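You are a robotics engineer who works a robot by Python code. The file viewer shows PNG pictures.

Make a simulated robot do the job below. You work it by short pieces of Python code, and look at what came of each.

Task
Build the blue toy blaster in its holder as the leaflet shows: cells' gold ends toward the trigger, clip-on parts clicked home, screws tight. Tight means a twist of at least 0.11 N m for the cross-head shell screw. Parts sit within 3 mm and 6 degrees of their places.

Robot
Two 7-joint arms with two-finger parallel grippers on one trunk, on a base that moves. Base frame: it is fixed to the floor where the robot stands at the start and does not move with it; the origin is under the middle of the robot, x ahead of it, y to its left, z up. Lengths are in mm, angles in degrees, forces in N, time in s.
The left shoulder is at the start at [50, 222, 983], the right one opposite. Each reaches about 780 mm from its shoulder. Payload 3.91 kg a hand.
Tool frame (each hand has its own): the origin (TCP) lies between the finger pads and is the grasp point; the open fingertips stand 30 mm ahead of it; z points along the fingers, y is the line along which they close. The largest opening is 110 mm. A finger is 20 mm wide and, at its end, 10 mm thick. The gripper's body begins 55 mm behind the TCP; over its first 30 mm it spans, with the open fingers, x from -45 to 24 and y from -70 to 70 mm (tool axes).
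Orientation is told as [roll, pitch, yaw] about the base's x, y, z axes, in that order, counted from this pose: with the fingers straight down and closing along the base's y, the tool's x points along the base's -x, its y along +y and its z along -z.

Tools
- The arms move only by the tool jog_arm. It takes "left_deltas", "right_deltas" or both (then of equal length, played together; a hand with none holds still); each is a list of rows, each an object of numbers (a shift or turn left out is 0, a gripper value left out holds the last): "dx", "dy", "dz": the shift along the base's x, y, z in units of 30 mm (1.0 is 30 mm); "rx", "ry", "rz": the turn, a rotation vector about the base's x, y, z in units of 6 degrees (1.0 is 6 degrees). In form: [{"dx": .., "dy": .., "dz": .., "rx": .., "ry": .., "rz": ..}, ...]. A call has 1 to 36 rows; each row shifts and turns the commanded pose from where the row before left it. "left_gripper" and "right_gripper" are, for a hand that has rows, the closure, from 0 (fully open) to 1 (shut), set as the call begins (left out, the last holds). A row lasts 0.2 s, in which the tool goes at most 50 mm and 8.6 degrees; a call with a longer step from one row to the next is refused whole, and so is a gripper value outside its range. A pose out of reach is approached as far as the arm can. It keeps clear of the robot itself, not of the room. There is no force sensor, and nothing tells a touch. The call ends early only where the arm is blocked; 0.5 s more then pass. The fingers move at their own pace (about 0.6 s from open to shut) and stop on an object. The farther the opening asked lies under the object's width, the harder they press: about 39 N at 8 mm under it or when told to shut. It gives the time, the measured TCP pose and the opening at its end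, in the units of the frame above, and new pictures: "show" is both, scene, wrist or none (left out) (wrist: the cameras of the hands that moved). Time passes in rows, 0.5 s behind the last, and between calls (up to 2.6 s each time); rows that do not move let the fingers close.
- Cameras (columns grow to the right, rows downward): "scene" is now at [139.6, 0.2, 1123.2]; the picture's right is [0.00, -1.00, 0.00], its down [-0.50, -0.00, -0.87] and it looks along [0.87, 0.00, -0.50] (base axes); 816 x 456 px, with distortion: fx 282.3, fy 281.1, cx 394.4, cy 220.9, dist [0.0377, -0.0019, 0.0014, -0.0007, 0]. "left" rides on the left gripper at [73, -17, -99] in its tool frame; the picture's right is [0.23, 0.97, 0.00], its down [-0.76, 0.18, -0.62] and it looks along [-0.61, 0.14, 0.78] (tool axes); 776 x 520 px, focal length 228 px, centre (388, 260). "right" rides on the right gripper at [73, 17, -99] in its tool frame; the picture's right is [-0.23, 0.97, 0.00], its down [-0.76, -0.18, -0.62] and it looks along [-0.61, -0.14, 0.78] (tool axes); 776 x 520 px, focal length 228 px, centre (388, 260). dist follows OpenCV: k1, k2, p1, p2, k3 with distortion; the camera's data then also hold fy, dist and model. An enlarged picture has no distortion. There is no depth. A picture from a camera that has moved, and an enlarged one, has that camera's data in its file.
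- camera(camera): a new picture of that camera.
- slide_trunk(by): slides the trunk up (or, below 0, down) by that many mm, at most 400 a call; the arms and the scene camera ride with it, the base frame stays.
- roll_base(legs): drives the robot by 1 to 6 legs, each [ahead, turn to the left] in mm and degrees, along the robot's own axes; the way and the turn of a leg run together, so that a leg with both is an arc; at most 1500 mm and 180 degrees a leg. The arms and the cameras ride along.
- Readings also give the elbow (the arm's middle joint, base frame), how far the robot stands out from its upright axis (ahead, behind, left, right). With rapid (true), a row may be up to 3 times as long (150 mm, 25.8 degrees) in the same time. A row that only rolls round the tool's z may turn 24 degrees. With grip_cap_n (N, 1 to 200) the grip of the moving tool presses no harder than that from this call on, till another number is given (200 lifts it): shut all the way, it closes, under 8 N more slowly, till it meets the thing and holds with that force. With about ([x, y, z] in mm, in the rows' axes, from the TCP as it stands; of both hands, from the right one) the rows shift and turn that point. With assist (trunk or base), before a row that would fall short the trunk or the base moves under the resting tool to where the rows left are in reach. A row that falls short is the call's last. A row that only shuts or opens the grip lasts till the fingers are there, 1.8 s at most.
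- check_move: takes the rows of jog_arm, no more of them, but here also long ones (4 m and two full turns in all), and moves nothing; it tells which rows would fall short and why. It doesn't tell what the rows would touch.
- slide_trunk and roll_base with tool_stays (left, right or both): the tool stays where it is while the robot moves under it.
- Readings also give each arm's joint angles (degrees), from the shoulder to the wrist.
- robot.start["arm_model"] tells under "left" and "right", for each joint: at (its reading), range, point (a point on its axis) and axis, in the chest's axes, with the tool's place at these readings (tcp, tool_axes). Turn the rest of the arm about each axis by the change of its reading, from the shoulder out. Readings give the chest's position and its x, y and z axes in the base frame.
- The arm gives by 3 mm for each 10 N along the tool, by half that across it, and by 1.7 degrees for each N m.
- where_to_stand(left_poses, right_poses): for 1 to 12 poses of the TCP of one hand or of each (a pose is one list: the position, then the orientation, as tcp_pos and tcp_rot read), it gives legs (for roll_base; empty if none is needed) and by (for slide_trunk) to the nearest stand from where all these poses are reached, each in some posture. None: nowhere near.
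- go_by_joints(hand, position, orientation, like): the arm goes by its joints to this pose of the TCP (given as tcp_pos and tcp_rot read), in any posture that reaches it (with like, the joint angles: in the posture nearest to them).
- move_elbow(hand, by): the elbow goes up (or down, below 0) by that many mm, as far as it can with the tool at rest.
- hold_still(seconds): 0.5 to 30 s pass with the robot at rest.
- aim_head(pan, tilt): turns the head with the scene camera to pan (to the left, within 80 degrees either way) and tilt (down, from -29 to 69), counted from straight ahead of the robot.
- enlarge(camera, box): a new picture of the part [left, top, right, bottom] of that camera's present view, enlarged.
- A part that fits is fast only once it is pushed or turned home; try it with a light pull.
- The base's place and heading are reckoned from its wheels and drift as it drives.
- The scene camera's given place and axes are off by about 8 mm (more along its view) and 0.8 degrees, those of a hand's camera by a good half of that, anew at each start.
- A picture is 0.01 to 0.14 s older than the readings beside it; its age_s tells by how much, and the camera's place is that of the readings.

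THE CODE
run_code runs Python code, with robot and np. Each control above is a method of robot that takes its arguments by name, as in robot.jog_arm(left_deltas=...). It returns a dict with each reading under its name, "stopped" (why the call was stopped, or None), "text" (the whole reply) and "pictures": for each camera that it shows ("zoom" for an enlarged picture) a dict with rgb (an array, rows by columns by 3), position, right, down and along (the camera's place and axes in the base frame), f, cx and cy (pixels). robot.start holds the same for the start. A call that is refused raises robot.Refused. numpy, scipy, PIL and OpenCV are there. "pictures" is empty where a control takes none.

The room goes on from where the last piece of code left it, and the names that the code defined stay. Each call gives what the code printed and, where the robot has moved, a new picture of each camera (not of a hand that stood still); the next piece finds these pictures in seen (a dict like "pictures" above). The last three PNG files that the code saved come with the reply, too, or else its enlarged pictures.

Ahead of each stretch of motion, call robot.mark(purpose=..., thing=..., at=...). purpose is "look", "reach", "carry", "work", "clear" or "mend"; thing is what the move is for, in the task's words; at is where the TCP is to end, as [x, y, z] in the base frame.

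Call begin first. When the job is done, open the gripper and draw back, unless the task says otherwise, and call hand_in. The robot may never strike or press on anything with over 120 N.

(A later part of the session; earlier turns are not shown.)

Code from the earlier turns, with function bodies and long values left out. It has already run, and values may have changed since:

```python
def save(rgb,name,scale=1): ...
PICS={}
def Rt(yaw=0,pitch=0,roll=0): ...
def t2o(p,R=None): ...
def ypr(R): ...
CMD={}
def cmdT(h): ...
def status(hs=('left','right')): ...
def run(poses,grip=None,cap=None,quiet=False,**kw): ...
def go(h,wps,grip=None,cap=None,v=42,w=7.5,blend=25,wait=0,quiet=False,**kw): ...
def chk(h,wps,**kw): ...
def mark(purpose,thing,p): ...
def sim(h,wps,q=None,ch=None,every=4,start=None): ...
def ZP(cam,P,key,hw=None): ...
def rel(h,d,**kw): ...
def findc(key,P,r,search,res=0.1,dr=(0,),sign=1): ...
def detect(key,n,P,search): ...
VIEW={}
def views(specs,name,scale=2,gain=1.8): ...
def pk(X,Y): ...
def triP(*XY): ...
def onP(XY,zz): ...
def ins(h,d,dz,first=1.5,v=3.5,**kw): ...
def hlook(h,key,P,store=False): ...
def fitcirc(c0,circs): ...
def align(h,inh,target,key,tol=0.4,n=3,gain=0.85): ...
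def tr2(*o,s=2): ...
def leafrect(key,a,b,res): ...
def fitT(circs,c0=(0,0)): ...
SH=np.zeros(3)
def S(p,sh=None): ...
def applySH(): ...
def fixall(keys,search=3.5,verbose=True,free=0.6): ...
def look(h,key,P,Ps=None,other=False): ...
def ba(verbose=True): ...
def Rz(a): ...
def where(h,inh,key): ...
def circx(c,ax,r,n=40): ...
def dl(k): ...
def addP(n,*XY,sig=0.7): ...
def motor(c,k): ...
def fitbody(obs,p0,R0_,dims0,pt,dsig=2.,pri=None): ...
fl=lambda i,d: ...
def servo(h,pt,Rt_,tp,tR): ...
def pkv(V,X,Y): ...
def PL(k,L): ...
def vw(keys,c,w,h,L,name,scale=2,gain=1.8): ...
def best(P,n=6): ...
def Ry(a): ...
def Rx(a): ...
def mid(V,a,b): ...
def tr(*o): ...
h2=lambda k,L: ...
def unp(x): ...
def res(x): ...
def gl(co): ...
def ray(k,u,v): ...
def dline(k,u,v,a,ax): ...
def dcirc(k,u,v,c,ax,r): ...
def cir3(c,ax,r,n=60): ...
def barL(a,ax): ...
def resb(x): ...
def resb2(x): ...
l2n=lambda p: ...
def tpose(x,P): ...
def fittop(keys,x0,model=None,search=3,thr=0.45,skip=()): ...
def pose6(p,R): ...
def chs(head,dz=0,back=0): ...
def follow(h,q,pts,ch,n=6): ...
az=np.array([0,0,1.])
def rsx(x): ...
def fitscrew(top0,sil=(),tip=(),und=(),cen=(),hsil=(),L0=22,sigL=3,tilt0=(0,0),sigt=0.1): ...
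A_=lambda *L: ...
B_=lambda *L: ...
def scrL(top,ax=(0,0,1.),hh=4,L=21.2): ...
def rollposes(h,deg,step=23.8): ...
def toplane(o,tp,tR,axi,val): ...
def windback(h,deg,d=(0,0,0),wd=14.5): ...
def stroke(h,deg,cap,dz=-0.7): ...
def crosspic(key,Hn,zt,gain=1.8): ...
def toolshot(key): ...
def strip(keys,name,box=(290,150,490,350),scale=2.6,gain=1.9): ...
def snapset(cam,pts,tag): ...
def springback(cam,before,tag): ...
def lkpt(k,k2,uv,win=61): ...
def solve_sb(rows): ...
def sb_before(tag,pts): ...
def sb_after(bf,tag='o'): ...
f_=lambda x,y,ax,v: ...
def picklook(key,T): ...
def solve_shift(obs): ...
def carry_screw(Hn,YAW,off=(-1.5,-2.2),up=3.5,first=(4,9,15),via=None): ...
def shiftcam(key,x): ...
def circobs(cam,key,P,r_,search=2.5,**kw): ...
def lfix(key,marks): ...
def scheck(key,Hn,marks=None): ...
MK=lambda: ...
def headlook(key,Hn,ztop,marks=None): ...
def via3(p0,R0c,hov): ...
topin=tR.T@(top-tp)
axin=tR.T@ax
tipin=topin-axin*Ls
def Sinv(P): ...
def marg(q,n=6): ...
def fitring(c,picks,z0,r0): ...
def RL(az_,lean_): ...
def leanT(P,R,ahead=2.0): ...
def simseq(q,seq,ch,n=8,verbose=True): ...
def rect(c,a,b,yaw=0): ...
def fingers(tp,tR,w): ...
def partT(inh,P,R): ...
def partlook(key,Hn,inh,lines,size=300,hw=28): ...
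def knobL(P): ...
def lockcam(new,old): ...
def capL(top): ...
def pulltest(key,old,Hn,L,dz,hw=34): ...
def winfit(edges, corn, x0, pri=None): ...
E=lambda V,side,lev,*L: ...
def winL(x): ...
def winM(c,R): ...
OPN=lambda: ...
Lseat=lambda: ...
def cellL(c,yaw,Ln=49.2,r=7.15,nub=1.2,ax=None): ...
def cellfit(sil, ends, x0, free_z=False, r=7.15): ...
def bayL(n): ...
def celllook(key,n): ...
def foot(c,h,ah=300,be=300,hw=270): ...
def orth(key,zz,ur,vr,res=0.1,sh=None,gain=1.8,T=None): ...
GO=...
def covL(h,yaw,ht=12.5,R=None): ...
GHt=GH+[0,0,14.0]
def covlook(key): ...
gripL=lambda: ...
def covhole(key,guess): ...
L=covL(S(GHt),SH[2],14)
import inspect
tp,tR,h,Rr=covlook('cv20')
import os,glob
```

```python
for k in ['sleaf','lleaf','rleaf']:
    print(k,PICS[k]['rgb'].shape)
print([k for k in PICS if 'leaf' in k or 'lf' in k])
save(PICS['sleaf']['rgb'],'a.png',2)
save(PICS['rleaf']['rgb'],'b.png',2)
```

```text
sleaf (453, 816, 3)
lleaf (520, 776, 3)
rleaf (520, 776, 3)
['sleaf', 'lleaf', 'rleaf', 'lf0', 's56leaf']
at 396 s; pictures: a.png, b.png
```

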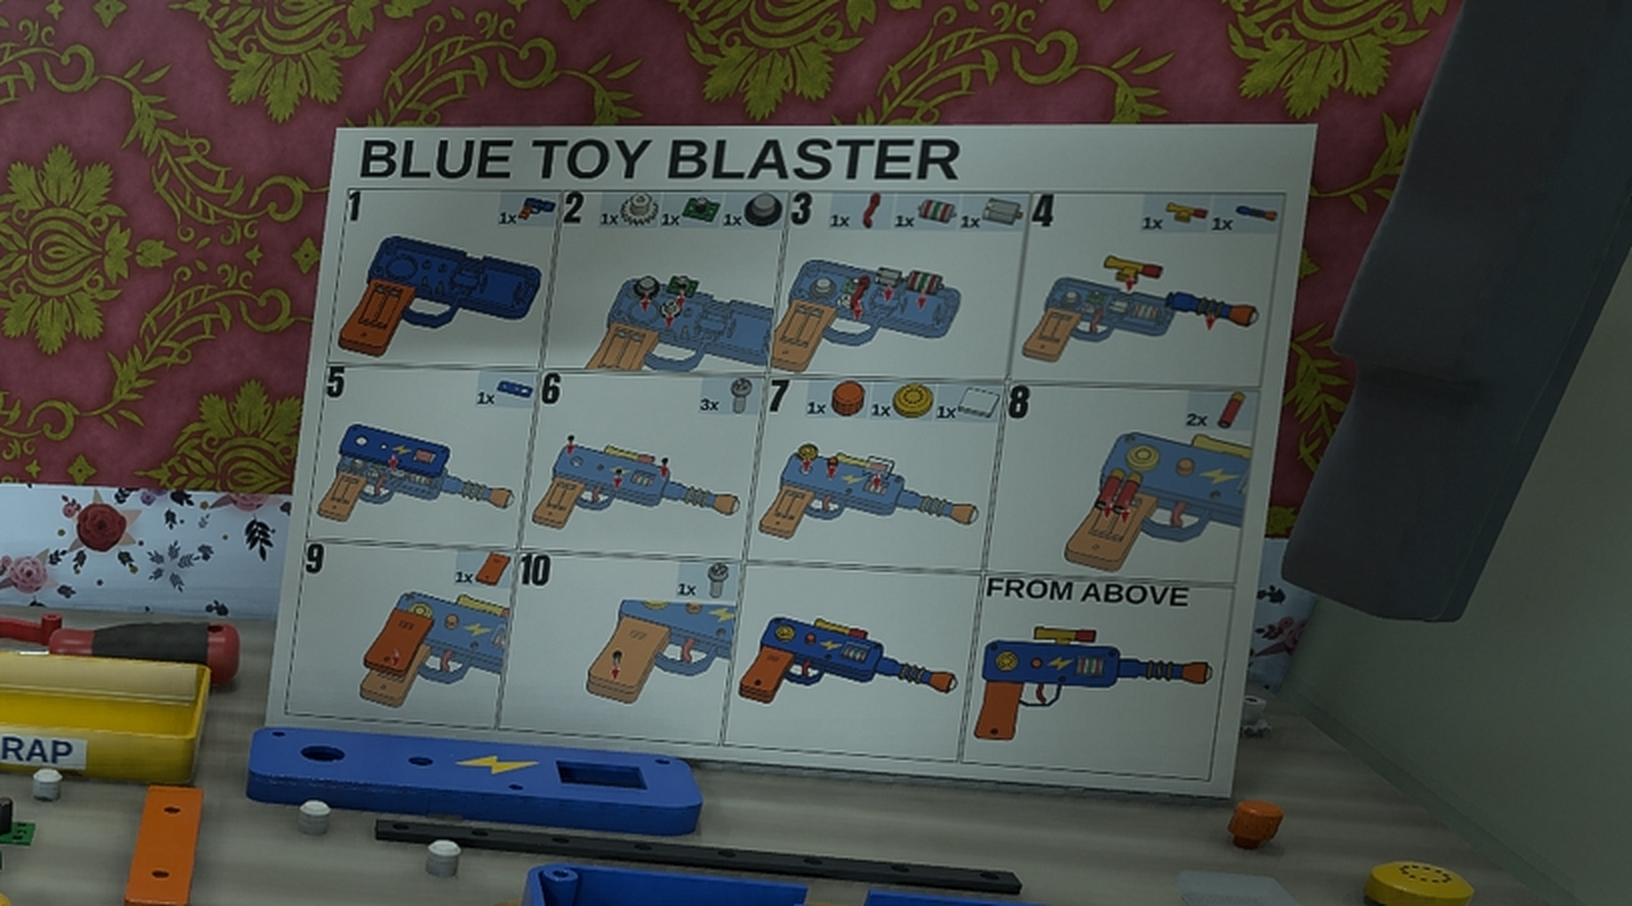

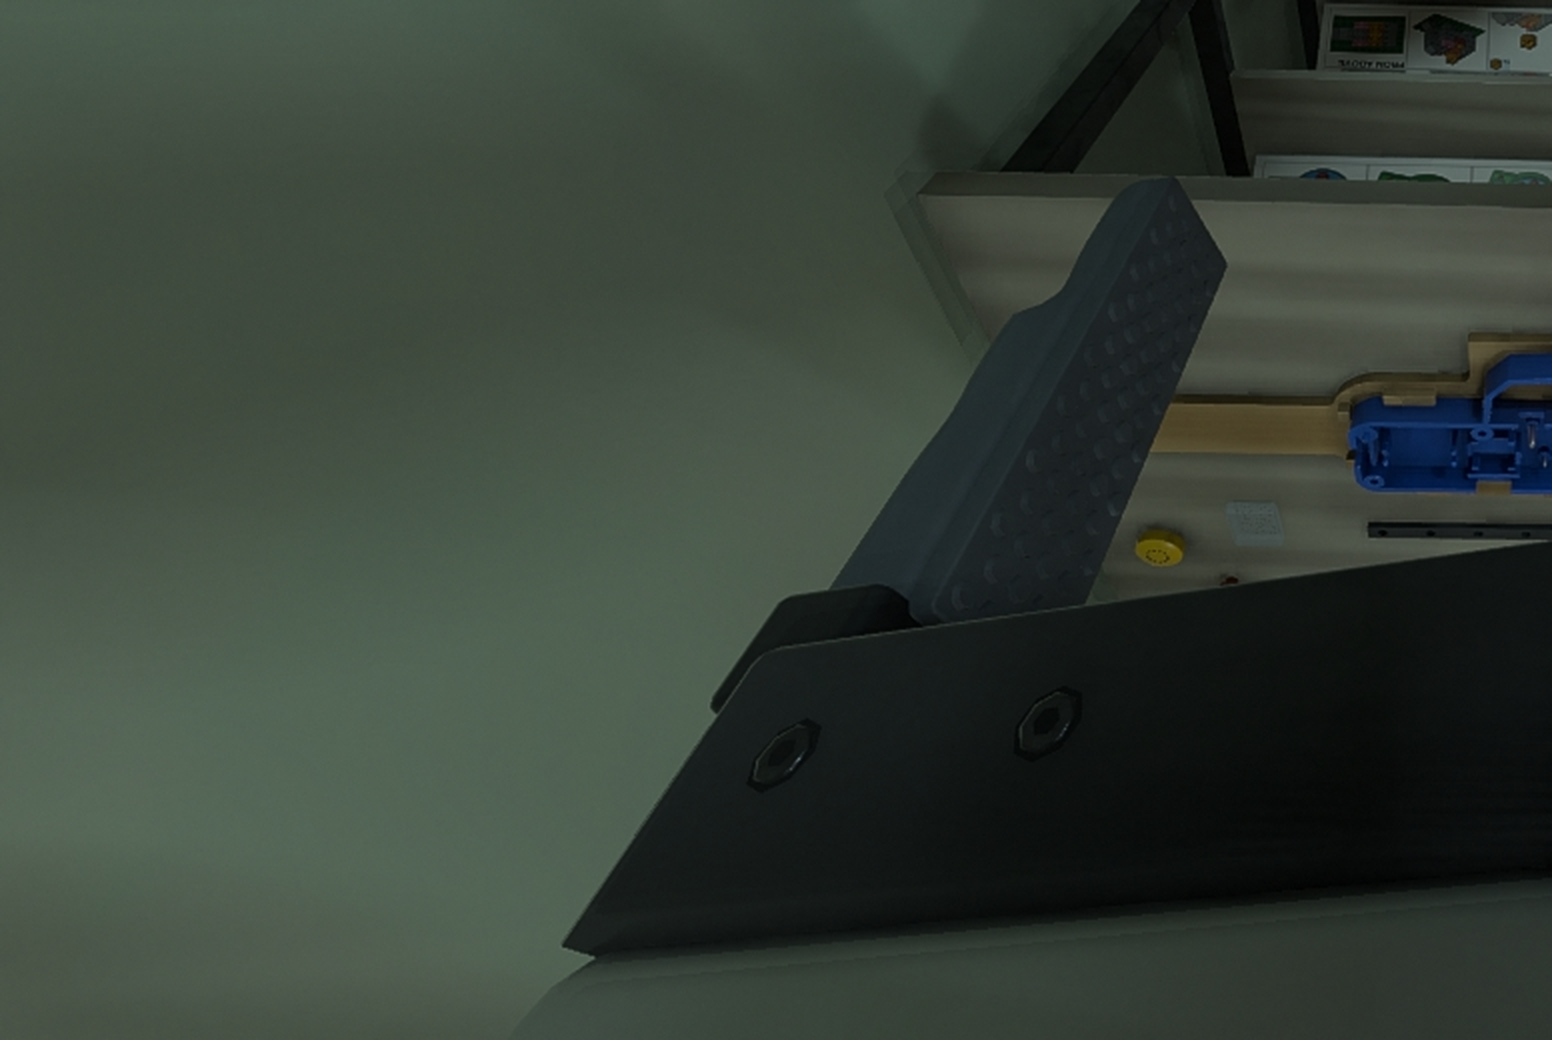

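```python
p,R=cmdT('left')
mark('work','grip cover',p+[-0.5,-0.4,-4.5])
r=ins('left',(-0.6,-0.4),-4.5,first=0.4,v=4)
tp,tR,h,Rr=covlook('cv21')
Ph=covhole('cv21',h)
vw(['cv21s','cv21o'],S(GHt)+[35,-4,-6],640,420,[],'a.png',scale=1.4)
```

```text
left t 396.5 tcp [708.  -93.4 860. ] ypr [-4.1  0.2 -0.1] err [1.1 1.6 5.1] [-0.1 -0.2  0. ] w 51.1 
   q [85.6, 13.8, -84.9, 69.7, -95.6, 92.2, -89.1] elb [ 713.  196. 1038.] chest z 1060.6
shell [-0.21  0.57 -0.22]
  cv21w {'ohole': 0.06}
  cv21sw {'strip7': 0.07, 'strip8': 0.03, 'ohole': 0.04}
  cv21ow {'strip2': 0.11, 'strip3': 0.09}
true tool [708.2  -93.24 859.75] [-4.11  0.15 -0.14]
cover hole - place [ 0.65 -0.31 -0.72] yaw 0.12657410237098332 tilt [0.02 0.06] true-cmd [1.31 1.75 4.81]
cv21s [0.57 0.   0.1  3.1 ]
cv21o [0.62 0.   0.   3.2 ]
hole - place [ 0.76 -0.3  -0.83] [0. 0.]
at 397 s; pictures: scene, a.png
```

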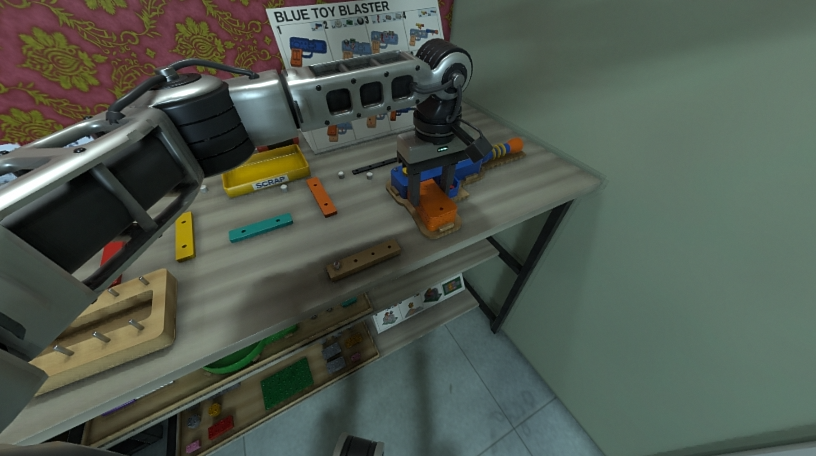

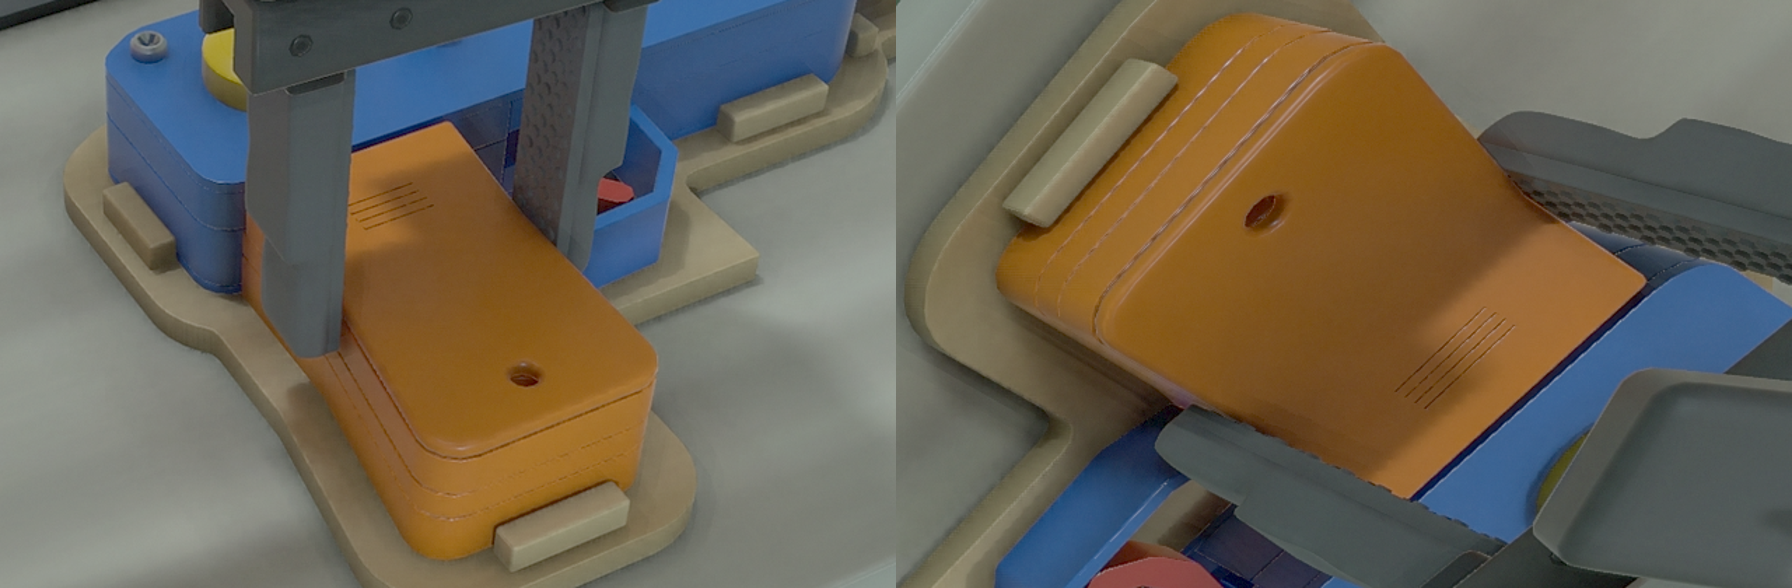

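```python
Hc=np.array([665.5,-88.8,841.5])
bx=[Hc+[x,y,z_] for x in(-14,14) for y in(-14,14) for z_ in(-8,2)]
ZP('left',bx,'cv21h'); 
save(PICS['cv21h']['rgb'],'a.png',1.3)
bx=[Hc+[x,y,z_] for x in(-16,14) for y in(-32,30) for z_ in(-20,2)]
ZP('right',bx,'cv21ho'); save(PICS['cv21ho']['rgb'],'b.png',1.5)
ZP('scene',bx,'cv21hs'); save(PICS['cv21hs']['rgb'],'c.png',1.5)
```

```text
at 397 s; pictures: a.png, b.png, c.png
```

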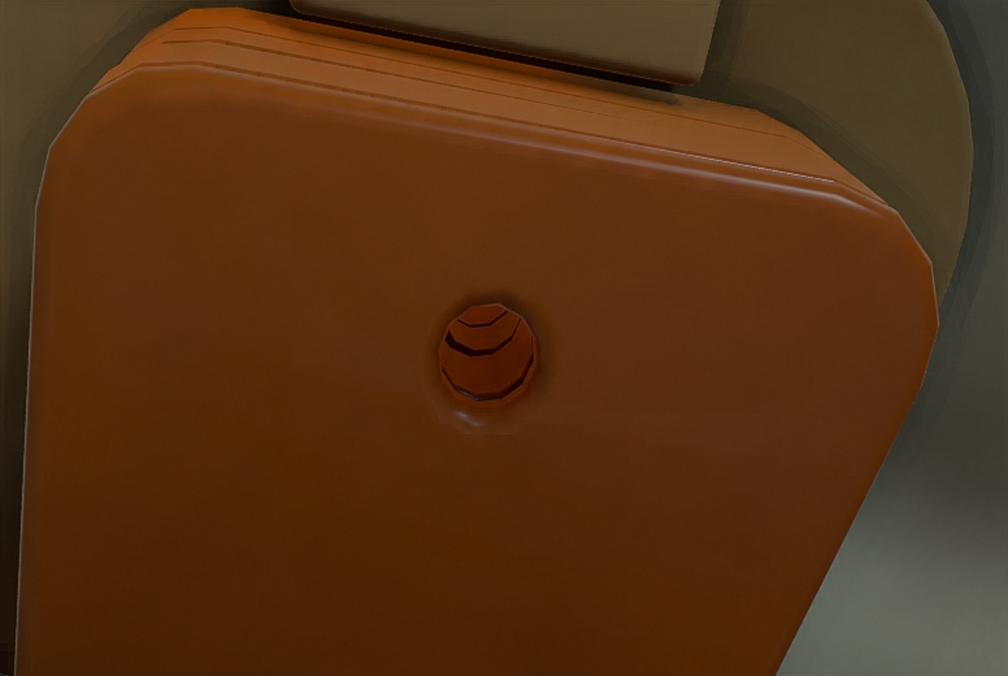

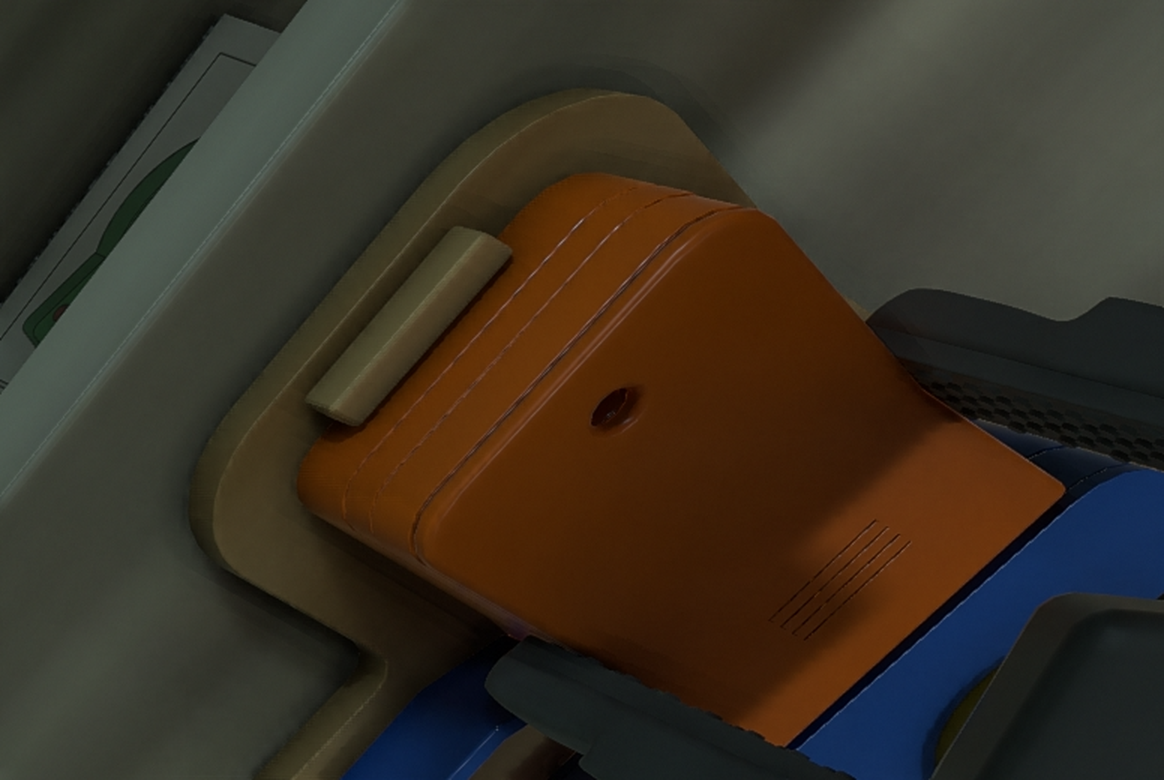

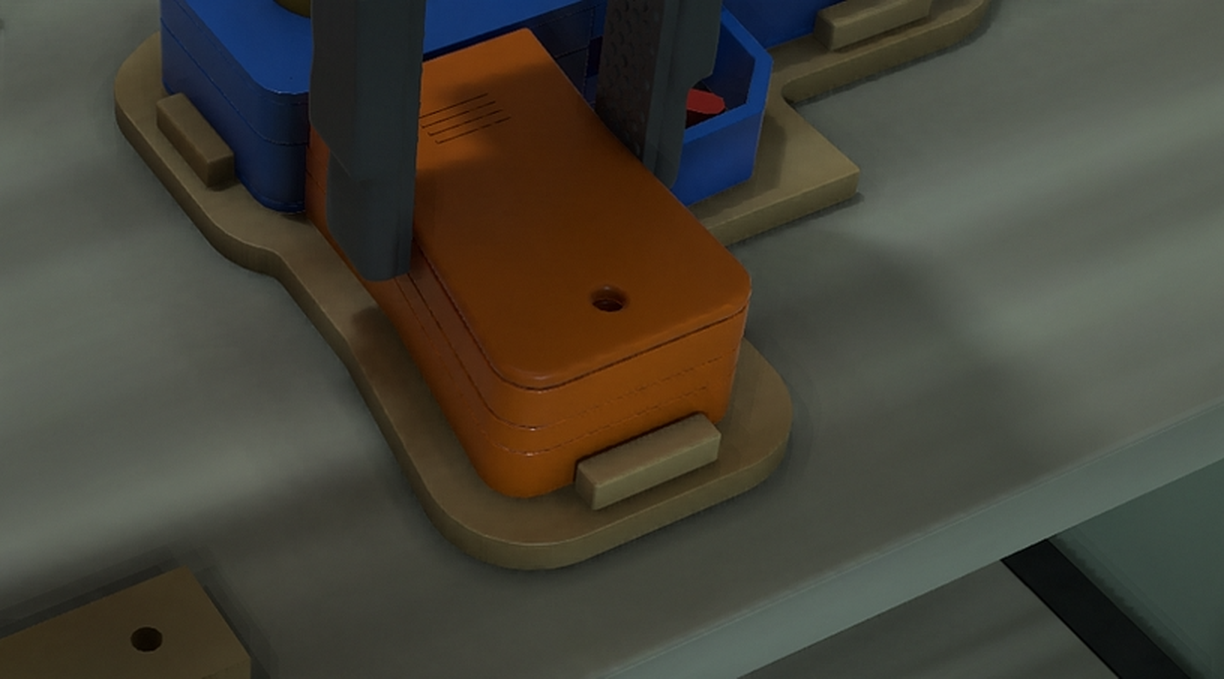

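```python
p,R=cmdT('left')
mark('work','grip cover',p+[0,0,-3.2])
r=rel('left',[0,0,-3.2],v=6,wait=1)
tp,tR,h,Rr=covlook('cv22')
Ph=covhole('cv22',h)
vw(['cv22s','cv22o'],S(GHt)+[35,-4,-6],640,420,[],'a.png',scale=1.4)
print(CMD['left'][0], cmdT('left')[0])
```

```text
left t 397.0 tcp [708.  -93.4 860. ] ypr [-4.   0.2 -0.1] err [1.1 1.6 8.3] [-0.1 -0.2  0.1] w 51.1 
   q [85.6, 13.7, -85.0, 69.6, -95.6, 92.2, -89.2] elb [ 711.  194. 1039.] chest z 1060.7
shell [-0.21  0.57 -0.22]
  cv22w {'ohole': 0.07}
  cv22sw {'strip7': 0.03, 'strip8': 0.03, 'ohole': 0.04}
  cv22ow {'strip2': 0.11, 'strip3': 0.09}
true tool [708.2 -93.2 859.9] [-4.1   0.19 -0.13]
cover hole - place [ 0.67 -0.29 -0.6 ] yaw 0.13165654869031768 tilt [-0.02  0.05] true-cmd [1.31 1.78 8.16]
cv22s [ 0.55 -0.2   0.4   3.  ]
cv22o [ 0.6 -0.2  0.   3.2]
hole - place [ 0.9  -0.23 -1.07] [0. 0.]
[ 663.16 -275.6   851.74] [706.89 -94.98 851.74]
at 397 s; pictures: scene, a.png
```

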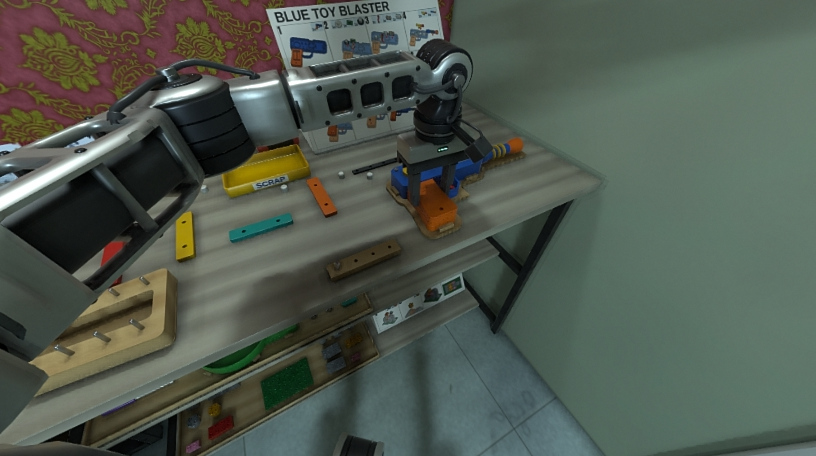

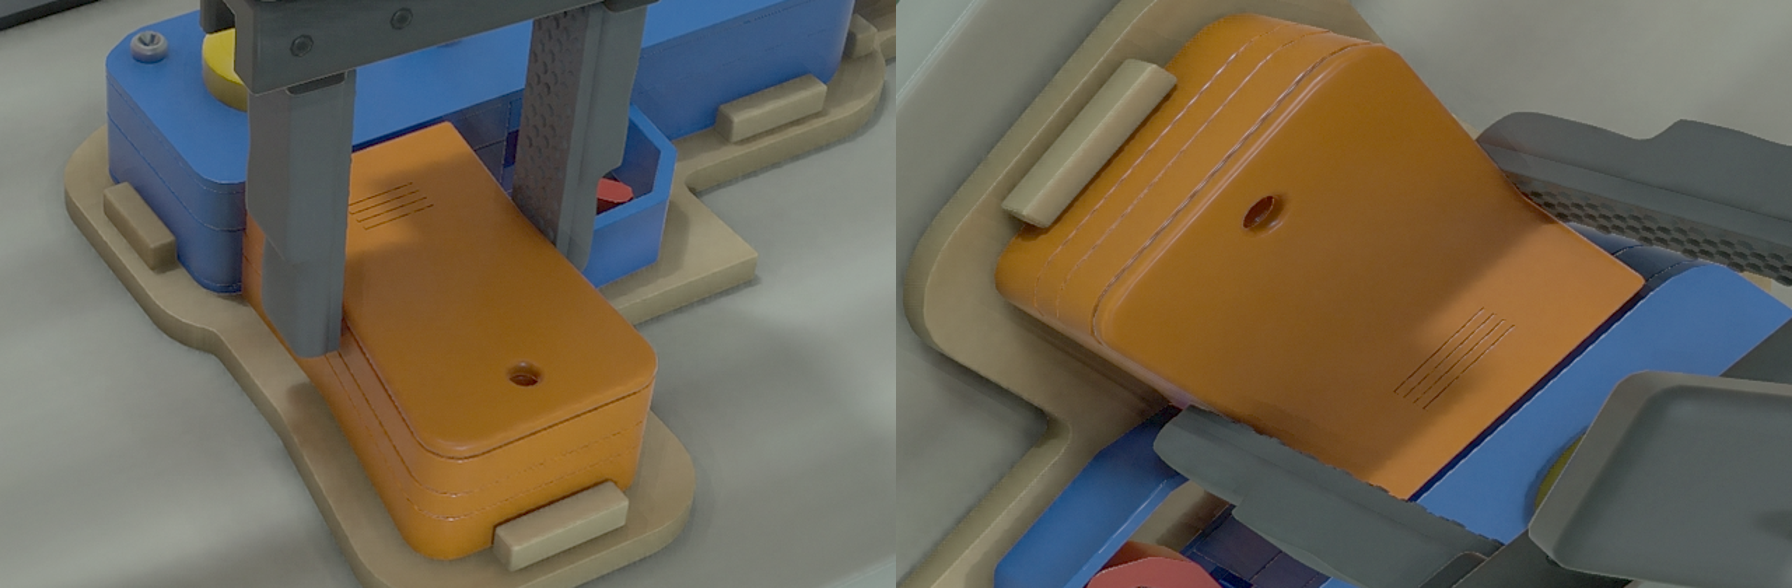

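```python
T4=np.array([654.6,108.6,824.3])
bx=[T4+[x,y,z_] for x in(-25,25) for y in(-25,25) for z_ in(-20,5)]
ZP('scene',bx,'s4s'); 
try:
    ZP('right',bx,'s4o')
except Exception as e: print(e)
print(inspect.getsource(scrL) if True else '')
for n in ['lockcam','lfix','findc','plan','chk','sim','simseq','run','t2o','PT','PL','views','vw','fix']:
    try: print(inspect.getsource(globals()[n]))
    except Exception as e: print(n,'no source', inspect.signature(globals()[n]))
```

```text
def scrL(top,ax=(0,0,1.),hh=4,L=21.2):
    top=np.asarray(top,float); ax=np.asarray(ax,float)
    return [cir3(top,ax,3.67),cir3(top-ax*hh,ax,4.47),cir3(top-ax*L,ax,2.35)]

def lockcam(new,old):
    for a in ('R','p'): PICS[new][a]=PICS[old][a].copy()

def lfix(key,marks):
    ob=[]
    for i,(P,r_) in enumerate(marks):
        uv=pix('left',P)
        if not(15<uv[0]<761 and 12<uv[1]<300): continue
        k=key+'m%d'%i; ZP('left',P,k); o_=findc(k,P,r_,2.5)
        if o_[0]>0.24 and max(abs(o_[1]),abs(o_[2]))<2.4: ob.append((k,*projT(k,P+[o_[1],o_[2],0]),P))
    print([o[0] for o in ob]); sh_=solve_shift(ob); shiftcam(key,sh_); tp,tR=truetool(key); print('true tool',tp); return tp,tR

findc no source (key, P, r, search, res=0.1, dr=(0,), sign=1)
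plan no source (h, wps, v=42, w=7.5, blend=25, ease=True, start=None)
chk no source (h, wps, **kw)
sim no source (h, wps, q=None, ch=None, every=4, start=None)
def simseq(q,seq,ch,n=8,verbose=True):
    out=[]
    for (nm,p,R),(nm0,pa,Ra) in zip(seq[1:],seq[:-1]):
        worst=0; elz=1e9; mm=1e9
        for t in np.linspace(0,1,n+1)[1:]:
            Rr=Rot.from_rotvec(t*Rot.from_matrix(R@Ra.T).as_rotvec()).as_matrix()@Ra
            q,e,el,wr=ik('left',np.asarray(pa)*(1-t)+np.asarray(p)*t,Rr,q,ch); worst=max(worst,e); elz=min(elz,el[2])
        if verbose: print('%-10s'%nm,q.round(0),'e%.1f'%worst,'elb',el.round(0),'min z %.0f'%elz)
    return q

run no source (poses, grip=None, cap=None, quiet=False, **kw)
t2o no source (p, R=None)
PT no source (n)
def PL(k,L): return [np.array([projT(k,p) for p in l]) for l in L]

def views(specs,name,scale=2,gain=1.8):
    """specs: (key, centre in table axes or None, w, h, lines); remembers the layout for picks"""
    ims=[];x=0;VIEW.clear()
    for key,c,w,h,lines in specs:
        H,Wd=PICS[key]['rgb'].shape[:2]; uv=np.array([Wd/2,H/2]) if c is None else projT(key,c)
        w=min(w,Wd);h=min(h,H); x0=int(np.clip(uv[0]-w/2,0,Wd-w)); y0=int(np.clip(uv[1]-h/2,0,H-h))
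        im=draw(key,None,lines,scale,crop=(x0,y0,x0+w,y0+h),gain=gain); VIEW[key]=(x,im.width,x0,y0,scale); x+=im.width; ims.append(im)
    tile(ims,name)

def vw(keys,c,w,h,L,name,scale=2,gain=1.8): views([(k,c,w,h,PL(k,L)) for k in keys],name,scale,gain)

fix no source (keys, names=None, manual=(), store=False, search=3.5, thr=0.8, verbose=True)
at 397 s; pictures: 1787_zoom.png, 1788_zoom.png, 1789_zoom.png
```

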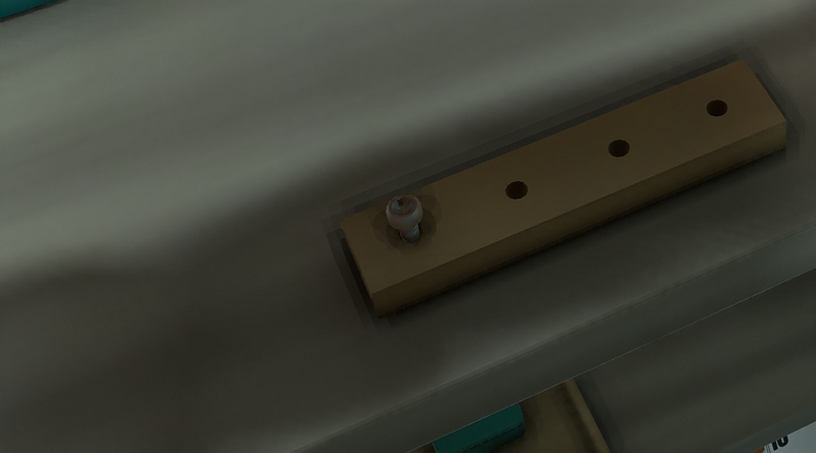

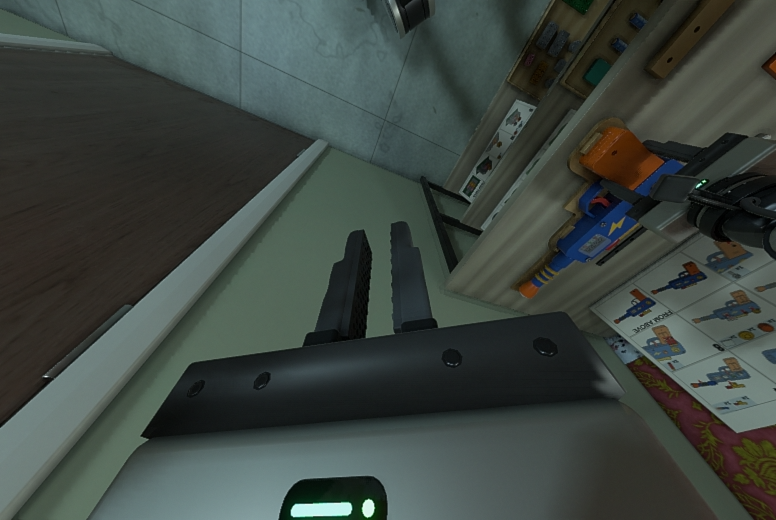

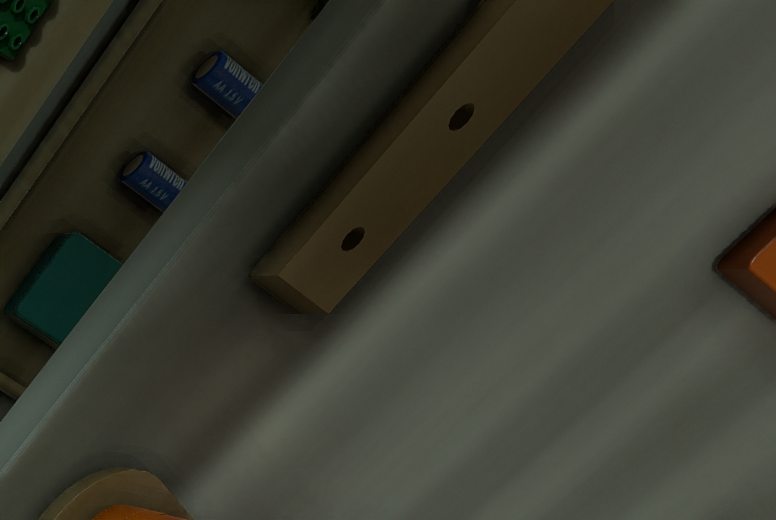

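```python
print(PICS['s4s']['p'],PICS['cv22s']['p'])
vw(['s4s'],T4-[0,0,6],200,160,scrL(T4)+[cir3([654.6,108.6,812],az,3.0)],'a.png',scale=5)
p0,R0=cmdT('left')
pk=T4+[-0.9,-1.5,26+8]
wps=[(p0+[0,0,28],R0),(p0+[-12,45,62],Rt(15)),(pk+[4,-30,45],Rt(80)),(pk,Rt(90))]
print(chk('left',wps)['text'])
Hc=np.array([665.5,-88.75,841.6])
hov=Hc+[-1,-1.5,47.3+3.5]
for YAW in (225,235):
    w2=wps+[(pk+[0,0,24],Rt(90)),(pk+[4,-35,50],Rt(108)),(hov+[-2,14,14],Rt(YAW-10)),(hov,Rt(YAW))]
    out=sim('left',w2,every=100)
```

```text
[ 405.57   40.81 1174.71] [ 405.57   40.81 1174.71]
every row is in reach
every row is in reach
0 [706. -93. 874.] [ 87.  14. -84.  70. -95.  94. -89.] e0.0 elb [ 713.  196. 1047.]
32 [664. -90. 892.] [ 88.  14. -83.  78. -93.  96. 144.] e0.0 elb [ 712.  193. 1054.]
0 [706. -92. 874.] [ 87.  14. -84.  70. -95.  94. -89.] e0.0 elb [ 713.  196. 1047.]
33 [664. -90. 892.] [ 88.  14. -83.  78. -93.  96. 154.] e0.0 elb [ 712.  193. 1054.]
at 397 s; pictures: scene, a.png
```

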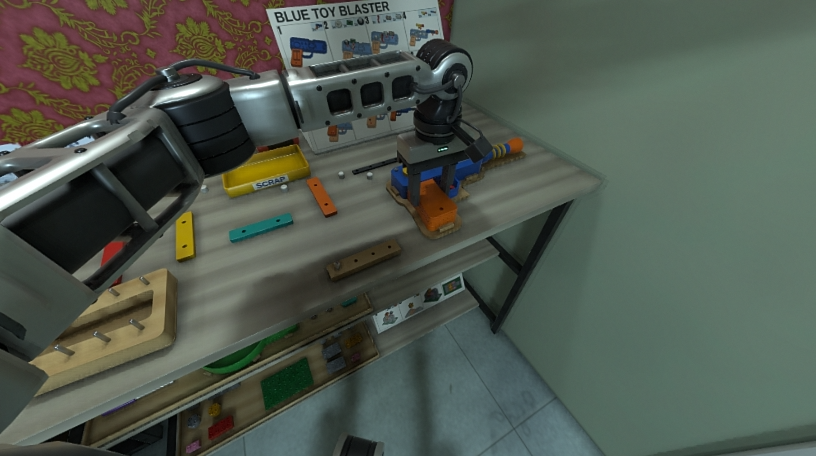

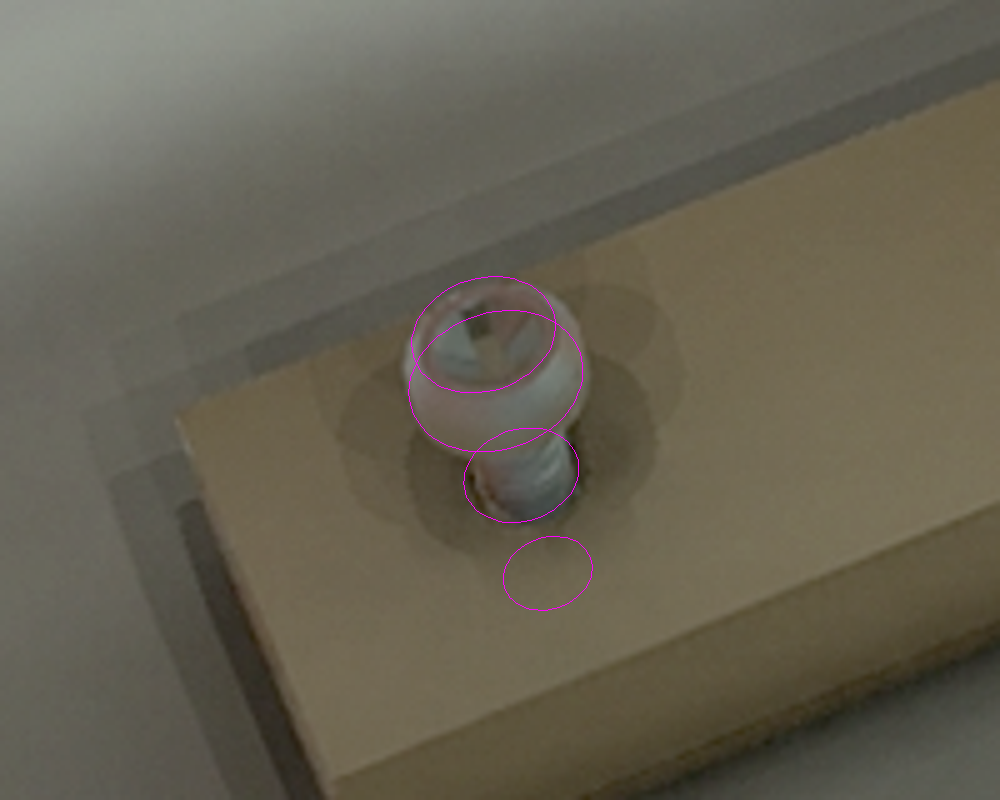

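```python
p0,R0=cmdT('left')
mark('clear','grip cover',p0+[0,0,36])
r=rel('left',[0.3,0.3,7.6],v=8,wait=0)
p1,R1=cmdT('left')
r=run({'left':[t2o(p1,R1),t2o(p1,R1),t2o(p1+[0,0,5],R1),t2o(p1+[0,0,15],R1),t2o(p1+[-1,3,30],R1)]},grip={'left':60})
p2,R2=cmdT('left')
pk=T4+[-0.9,-1.5,26+7]
mark('reach','screw',T4+[0,0,26])
r=go('left',[(p2+[-12,45,22],Rt(15)),(pk+[4,-30,40],Rt(78)),(pk+[0,0,10],Rt(90)),(pk,Rt(90))],grip=19,v=42,w=8.4,blend=10,wait=1)
tp,tR=picklook('p4a',T4)
print(tp-cmdT('left')[0])
```

```text
left t 397.5 tcp [707.9 -93.4 860. ] ypr [-4.1  0.2 -0.1] err [0.7 1.3 0.7] [-0.1 -0.2 -4.1] w 51.1 
   q [85.7, 14.0, -84.9, 70.2, -95.5, 92.3, -88.9] elb [ 714.  197. 1042.] chest z 1060.1
left t 399.1 tcp [705.3 -91.3 887.6] ypr [-4.   0.3 -0.1] err [-0.9  0.4 -1.7] [-0.1 -0.3 -4. ] w 60.3 
   q [88.3, 14.6, -83.6, 71.5, -93.7, 95.1, -88.0] elb [ 716.  195. 1055.] chest z 1060.4
left t 401.9 tcp [652.4 109.1 855.9] ypr [85.7  0.3 -0. ] err [-1.3  2.  -1.4] [-0.  -0.3 -4.3] w 19.3 
   q [80.9, 50.8, -83.4, 125.2, -95.2, 92.9, 19.0] elb [ 746.  381. 1032.] chest z 1061.7
p4aw fix [ 0.01 -0.04  0.01] [-0.72 -0.32 -0.69] {'teal': 0.02}
[653.68 108.74 856.1 ] [89.86  0.18 -0.13] head in tool [ 0.01 -0.82 31.8 ]
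[-0.02  1.64 -1.2 ]
at 402 s; pictures: scene, left, a.png
```

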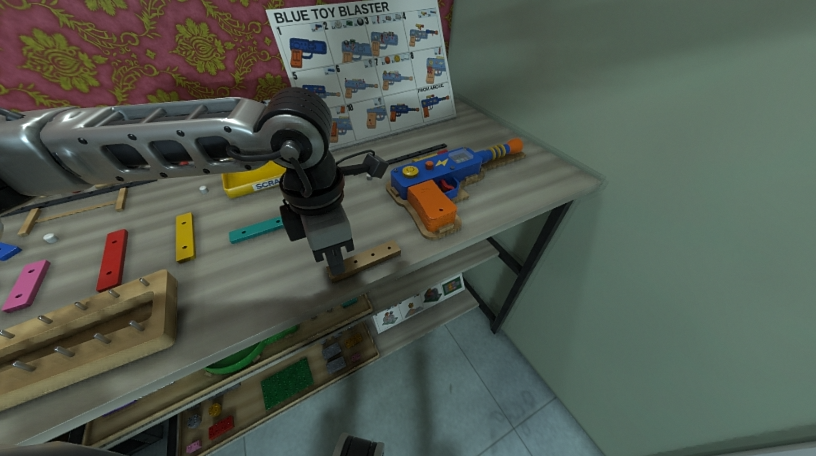

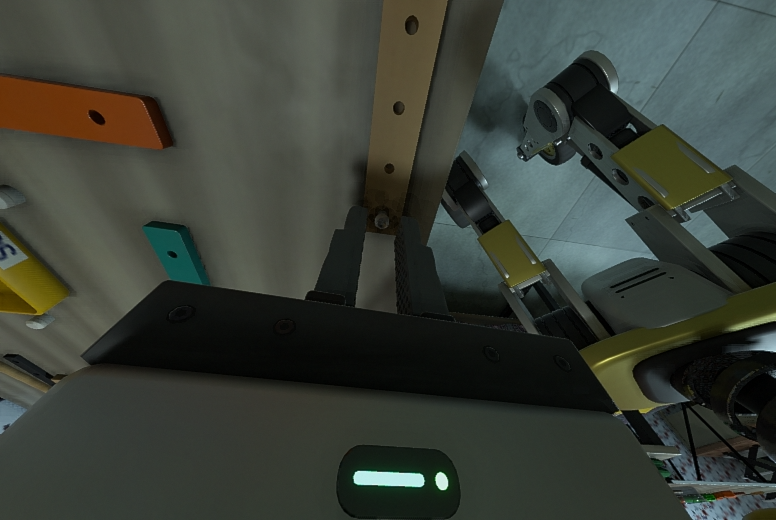

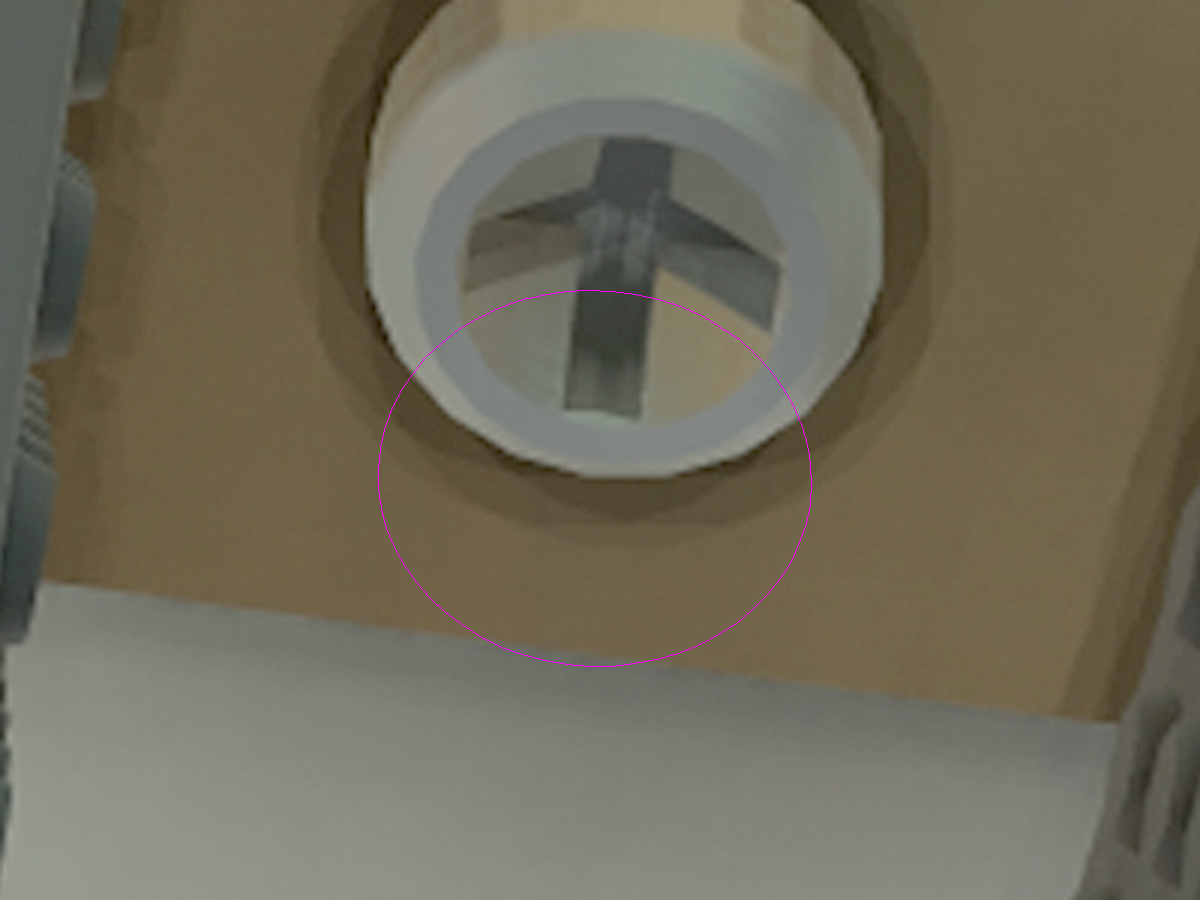

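```python
print(R0.round(3))
R0=np.diag([-1.,1,-1])
print(ypr(cmdT('left')[1]), ypr(tR), Rt(0).round(2))
try: status()
except Exception as e: print(e)
o_=findc('p4a',T4,2.9,2.0); print(o_)
Tm=T4+[o_[1],o_[2],0]
print('head',Tm,'in tool',tR.T@(Tm-tp))
vw(['p4a'],T4,400,300,scrL(Tm)[:2]+[cir3(Tm,az,2.9)],'a.png',scale=2.5)
# earlier picks for reference
print([k for k in PICS if k.startswith('p') or 'sc' in k][-40:]); print(topin,axin,tipin)
```

```text
[[-1.    0.07  0.  ]
 [ 0.07  1.    0.  ]
 [ 0.    0.   -1.  ]]
[85.86 -0.    0.  ] [85.72  0.18 -0.13] [[-1.  0.  0.]
 [ 0.  1.  0.]
 [ 0.  0. -1.]]
left t 401.9 tcp [652.4 109.1 855.9] ypr [85.7  0.3 -0. ] err [-1.3  2.  -1.4] [-0.  -0.3 -0.2] w 19.3 
   q [80.9, 50.8, -83.4, 125.2, -95.2, 92.9, 19.0] elb [ 746.  381. 1032.] chest z 1061.7
right t 401.9 tcp [ 352.3 -211.5 1104.6] ypr [-54.5  -0.1   0.1] err [ 0.7  0.3 -0.6] [0. 0. 0.] w 15.4 
   q [-6.4, 131.5, 34.1, 111.9, -42.9, 93.2, -126.2] elb [  64. -193. 1265.] chest z 1061.7
(0.28642386198043823, np.float64(-1.0), np.float64(0.0), 2.9)
head [653.6 108.6 824.3] in tool [ 0.08  0.18 31.8 ]
['p1sw', 'p1s', 'p1ow', 'p1o', 'p2w', 'p2', 'p2sw', 'p2s', 'p2ow', 'p2o', 'p3w', 'p3', 'p3sw', 'p3s', 'p3ow', 'p3o', 'p4w', 'p4', 'p4sw', 'p4s', 'p4ow', 'p4o', 'p5w', 'p5', 'p5sw', 'p5s', 'p5ow', 'p5o', 'p6w', 'p6', 'p6sw', 'p6s', 'p6ow', 'p6o', 'p7o', 'p7s', 'p8o', 'p8s', 'p4aw', 'p4a']
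[-0.68  0.1  26.11] [ 0.   -0.05 -1.  ] [-0.75  1.07 47.24]
at 402 s; pictures: a.png
```

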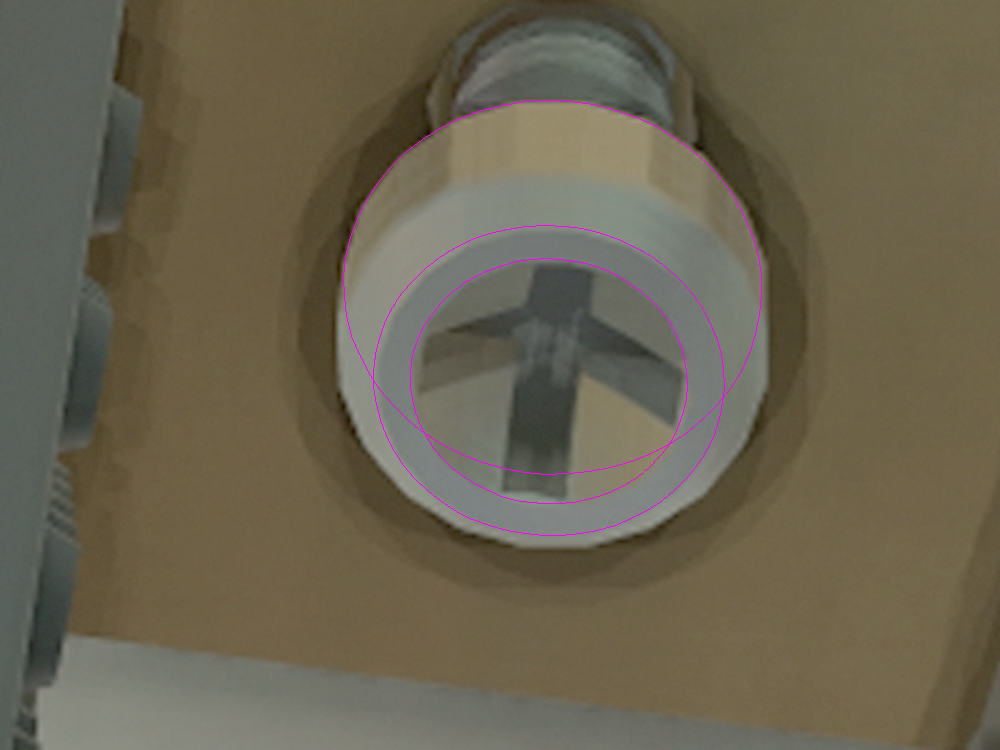

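```python
mark('reach','screw',cmdT('left')[0]+[0,-0.7,-5.7])
r=ins('left',(-0.15,-0.65),-5.7,first=2.5,v=4)
tp,tR=picklook('p4b',Tm)
o_=findc('p4b',Tm,2.9,2.0); Tm2=Tm+[o_[1],o_[2],0]; print(o_,'head in tool',tR.T@(Tm2-tp))
ZP('scene',bx,'p4bs')
vw(['p4bs'],Tm,200,160,scrL(T4)[:2]+fingers(tp,tR,19.3),'b.png',scale=5)
```

```text
left t 402.8 tcp [654.2 108.9 850.6] ypr [85.5  0.2 -0. ] err [ 0.7  2.5 -1. ] [-0.  -0.2 -0.4] w 19.3 
   q [80.3, 50.8, -83.8, 124.8, -95.9, 92.4, 18.5] elb [ 748.  381. 1031.] chest z 1061.7
p4bw fix [-0.01 -0.03 -0.01] [-0.52  0.19 -0.49] {'teal': 0.02}
[654.75 107.8  851.04] [85.59  0.2  -0.07] head in tool [-0.73  1.3  26.74]
(0.3263740539550781, np.float64(-0.2), np.float64(-0.30000000000000004), 2.9) head in tool [-0.42  1.48 26.74]
at 403 s; pictures: scene, left, a.png, b.png
```

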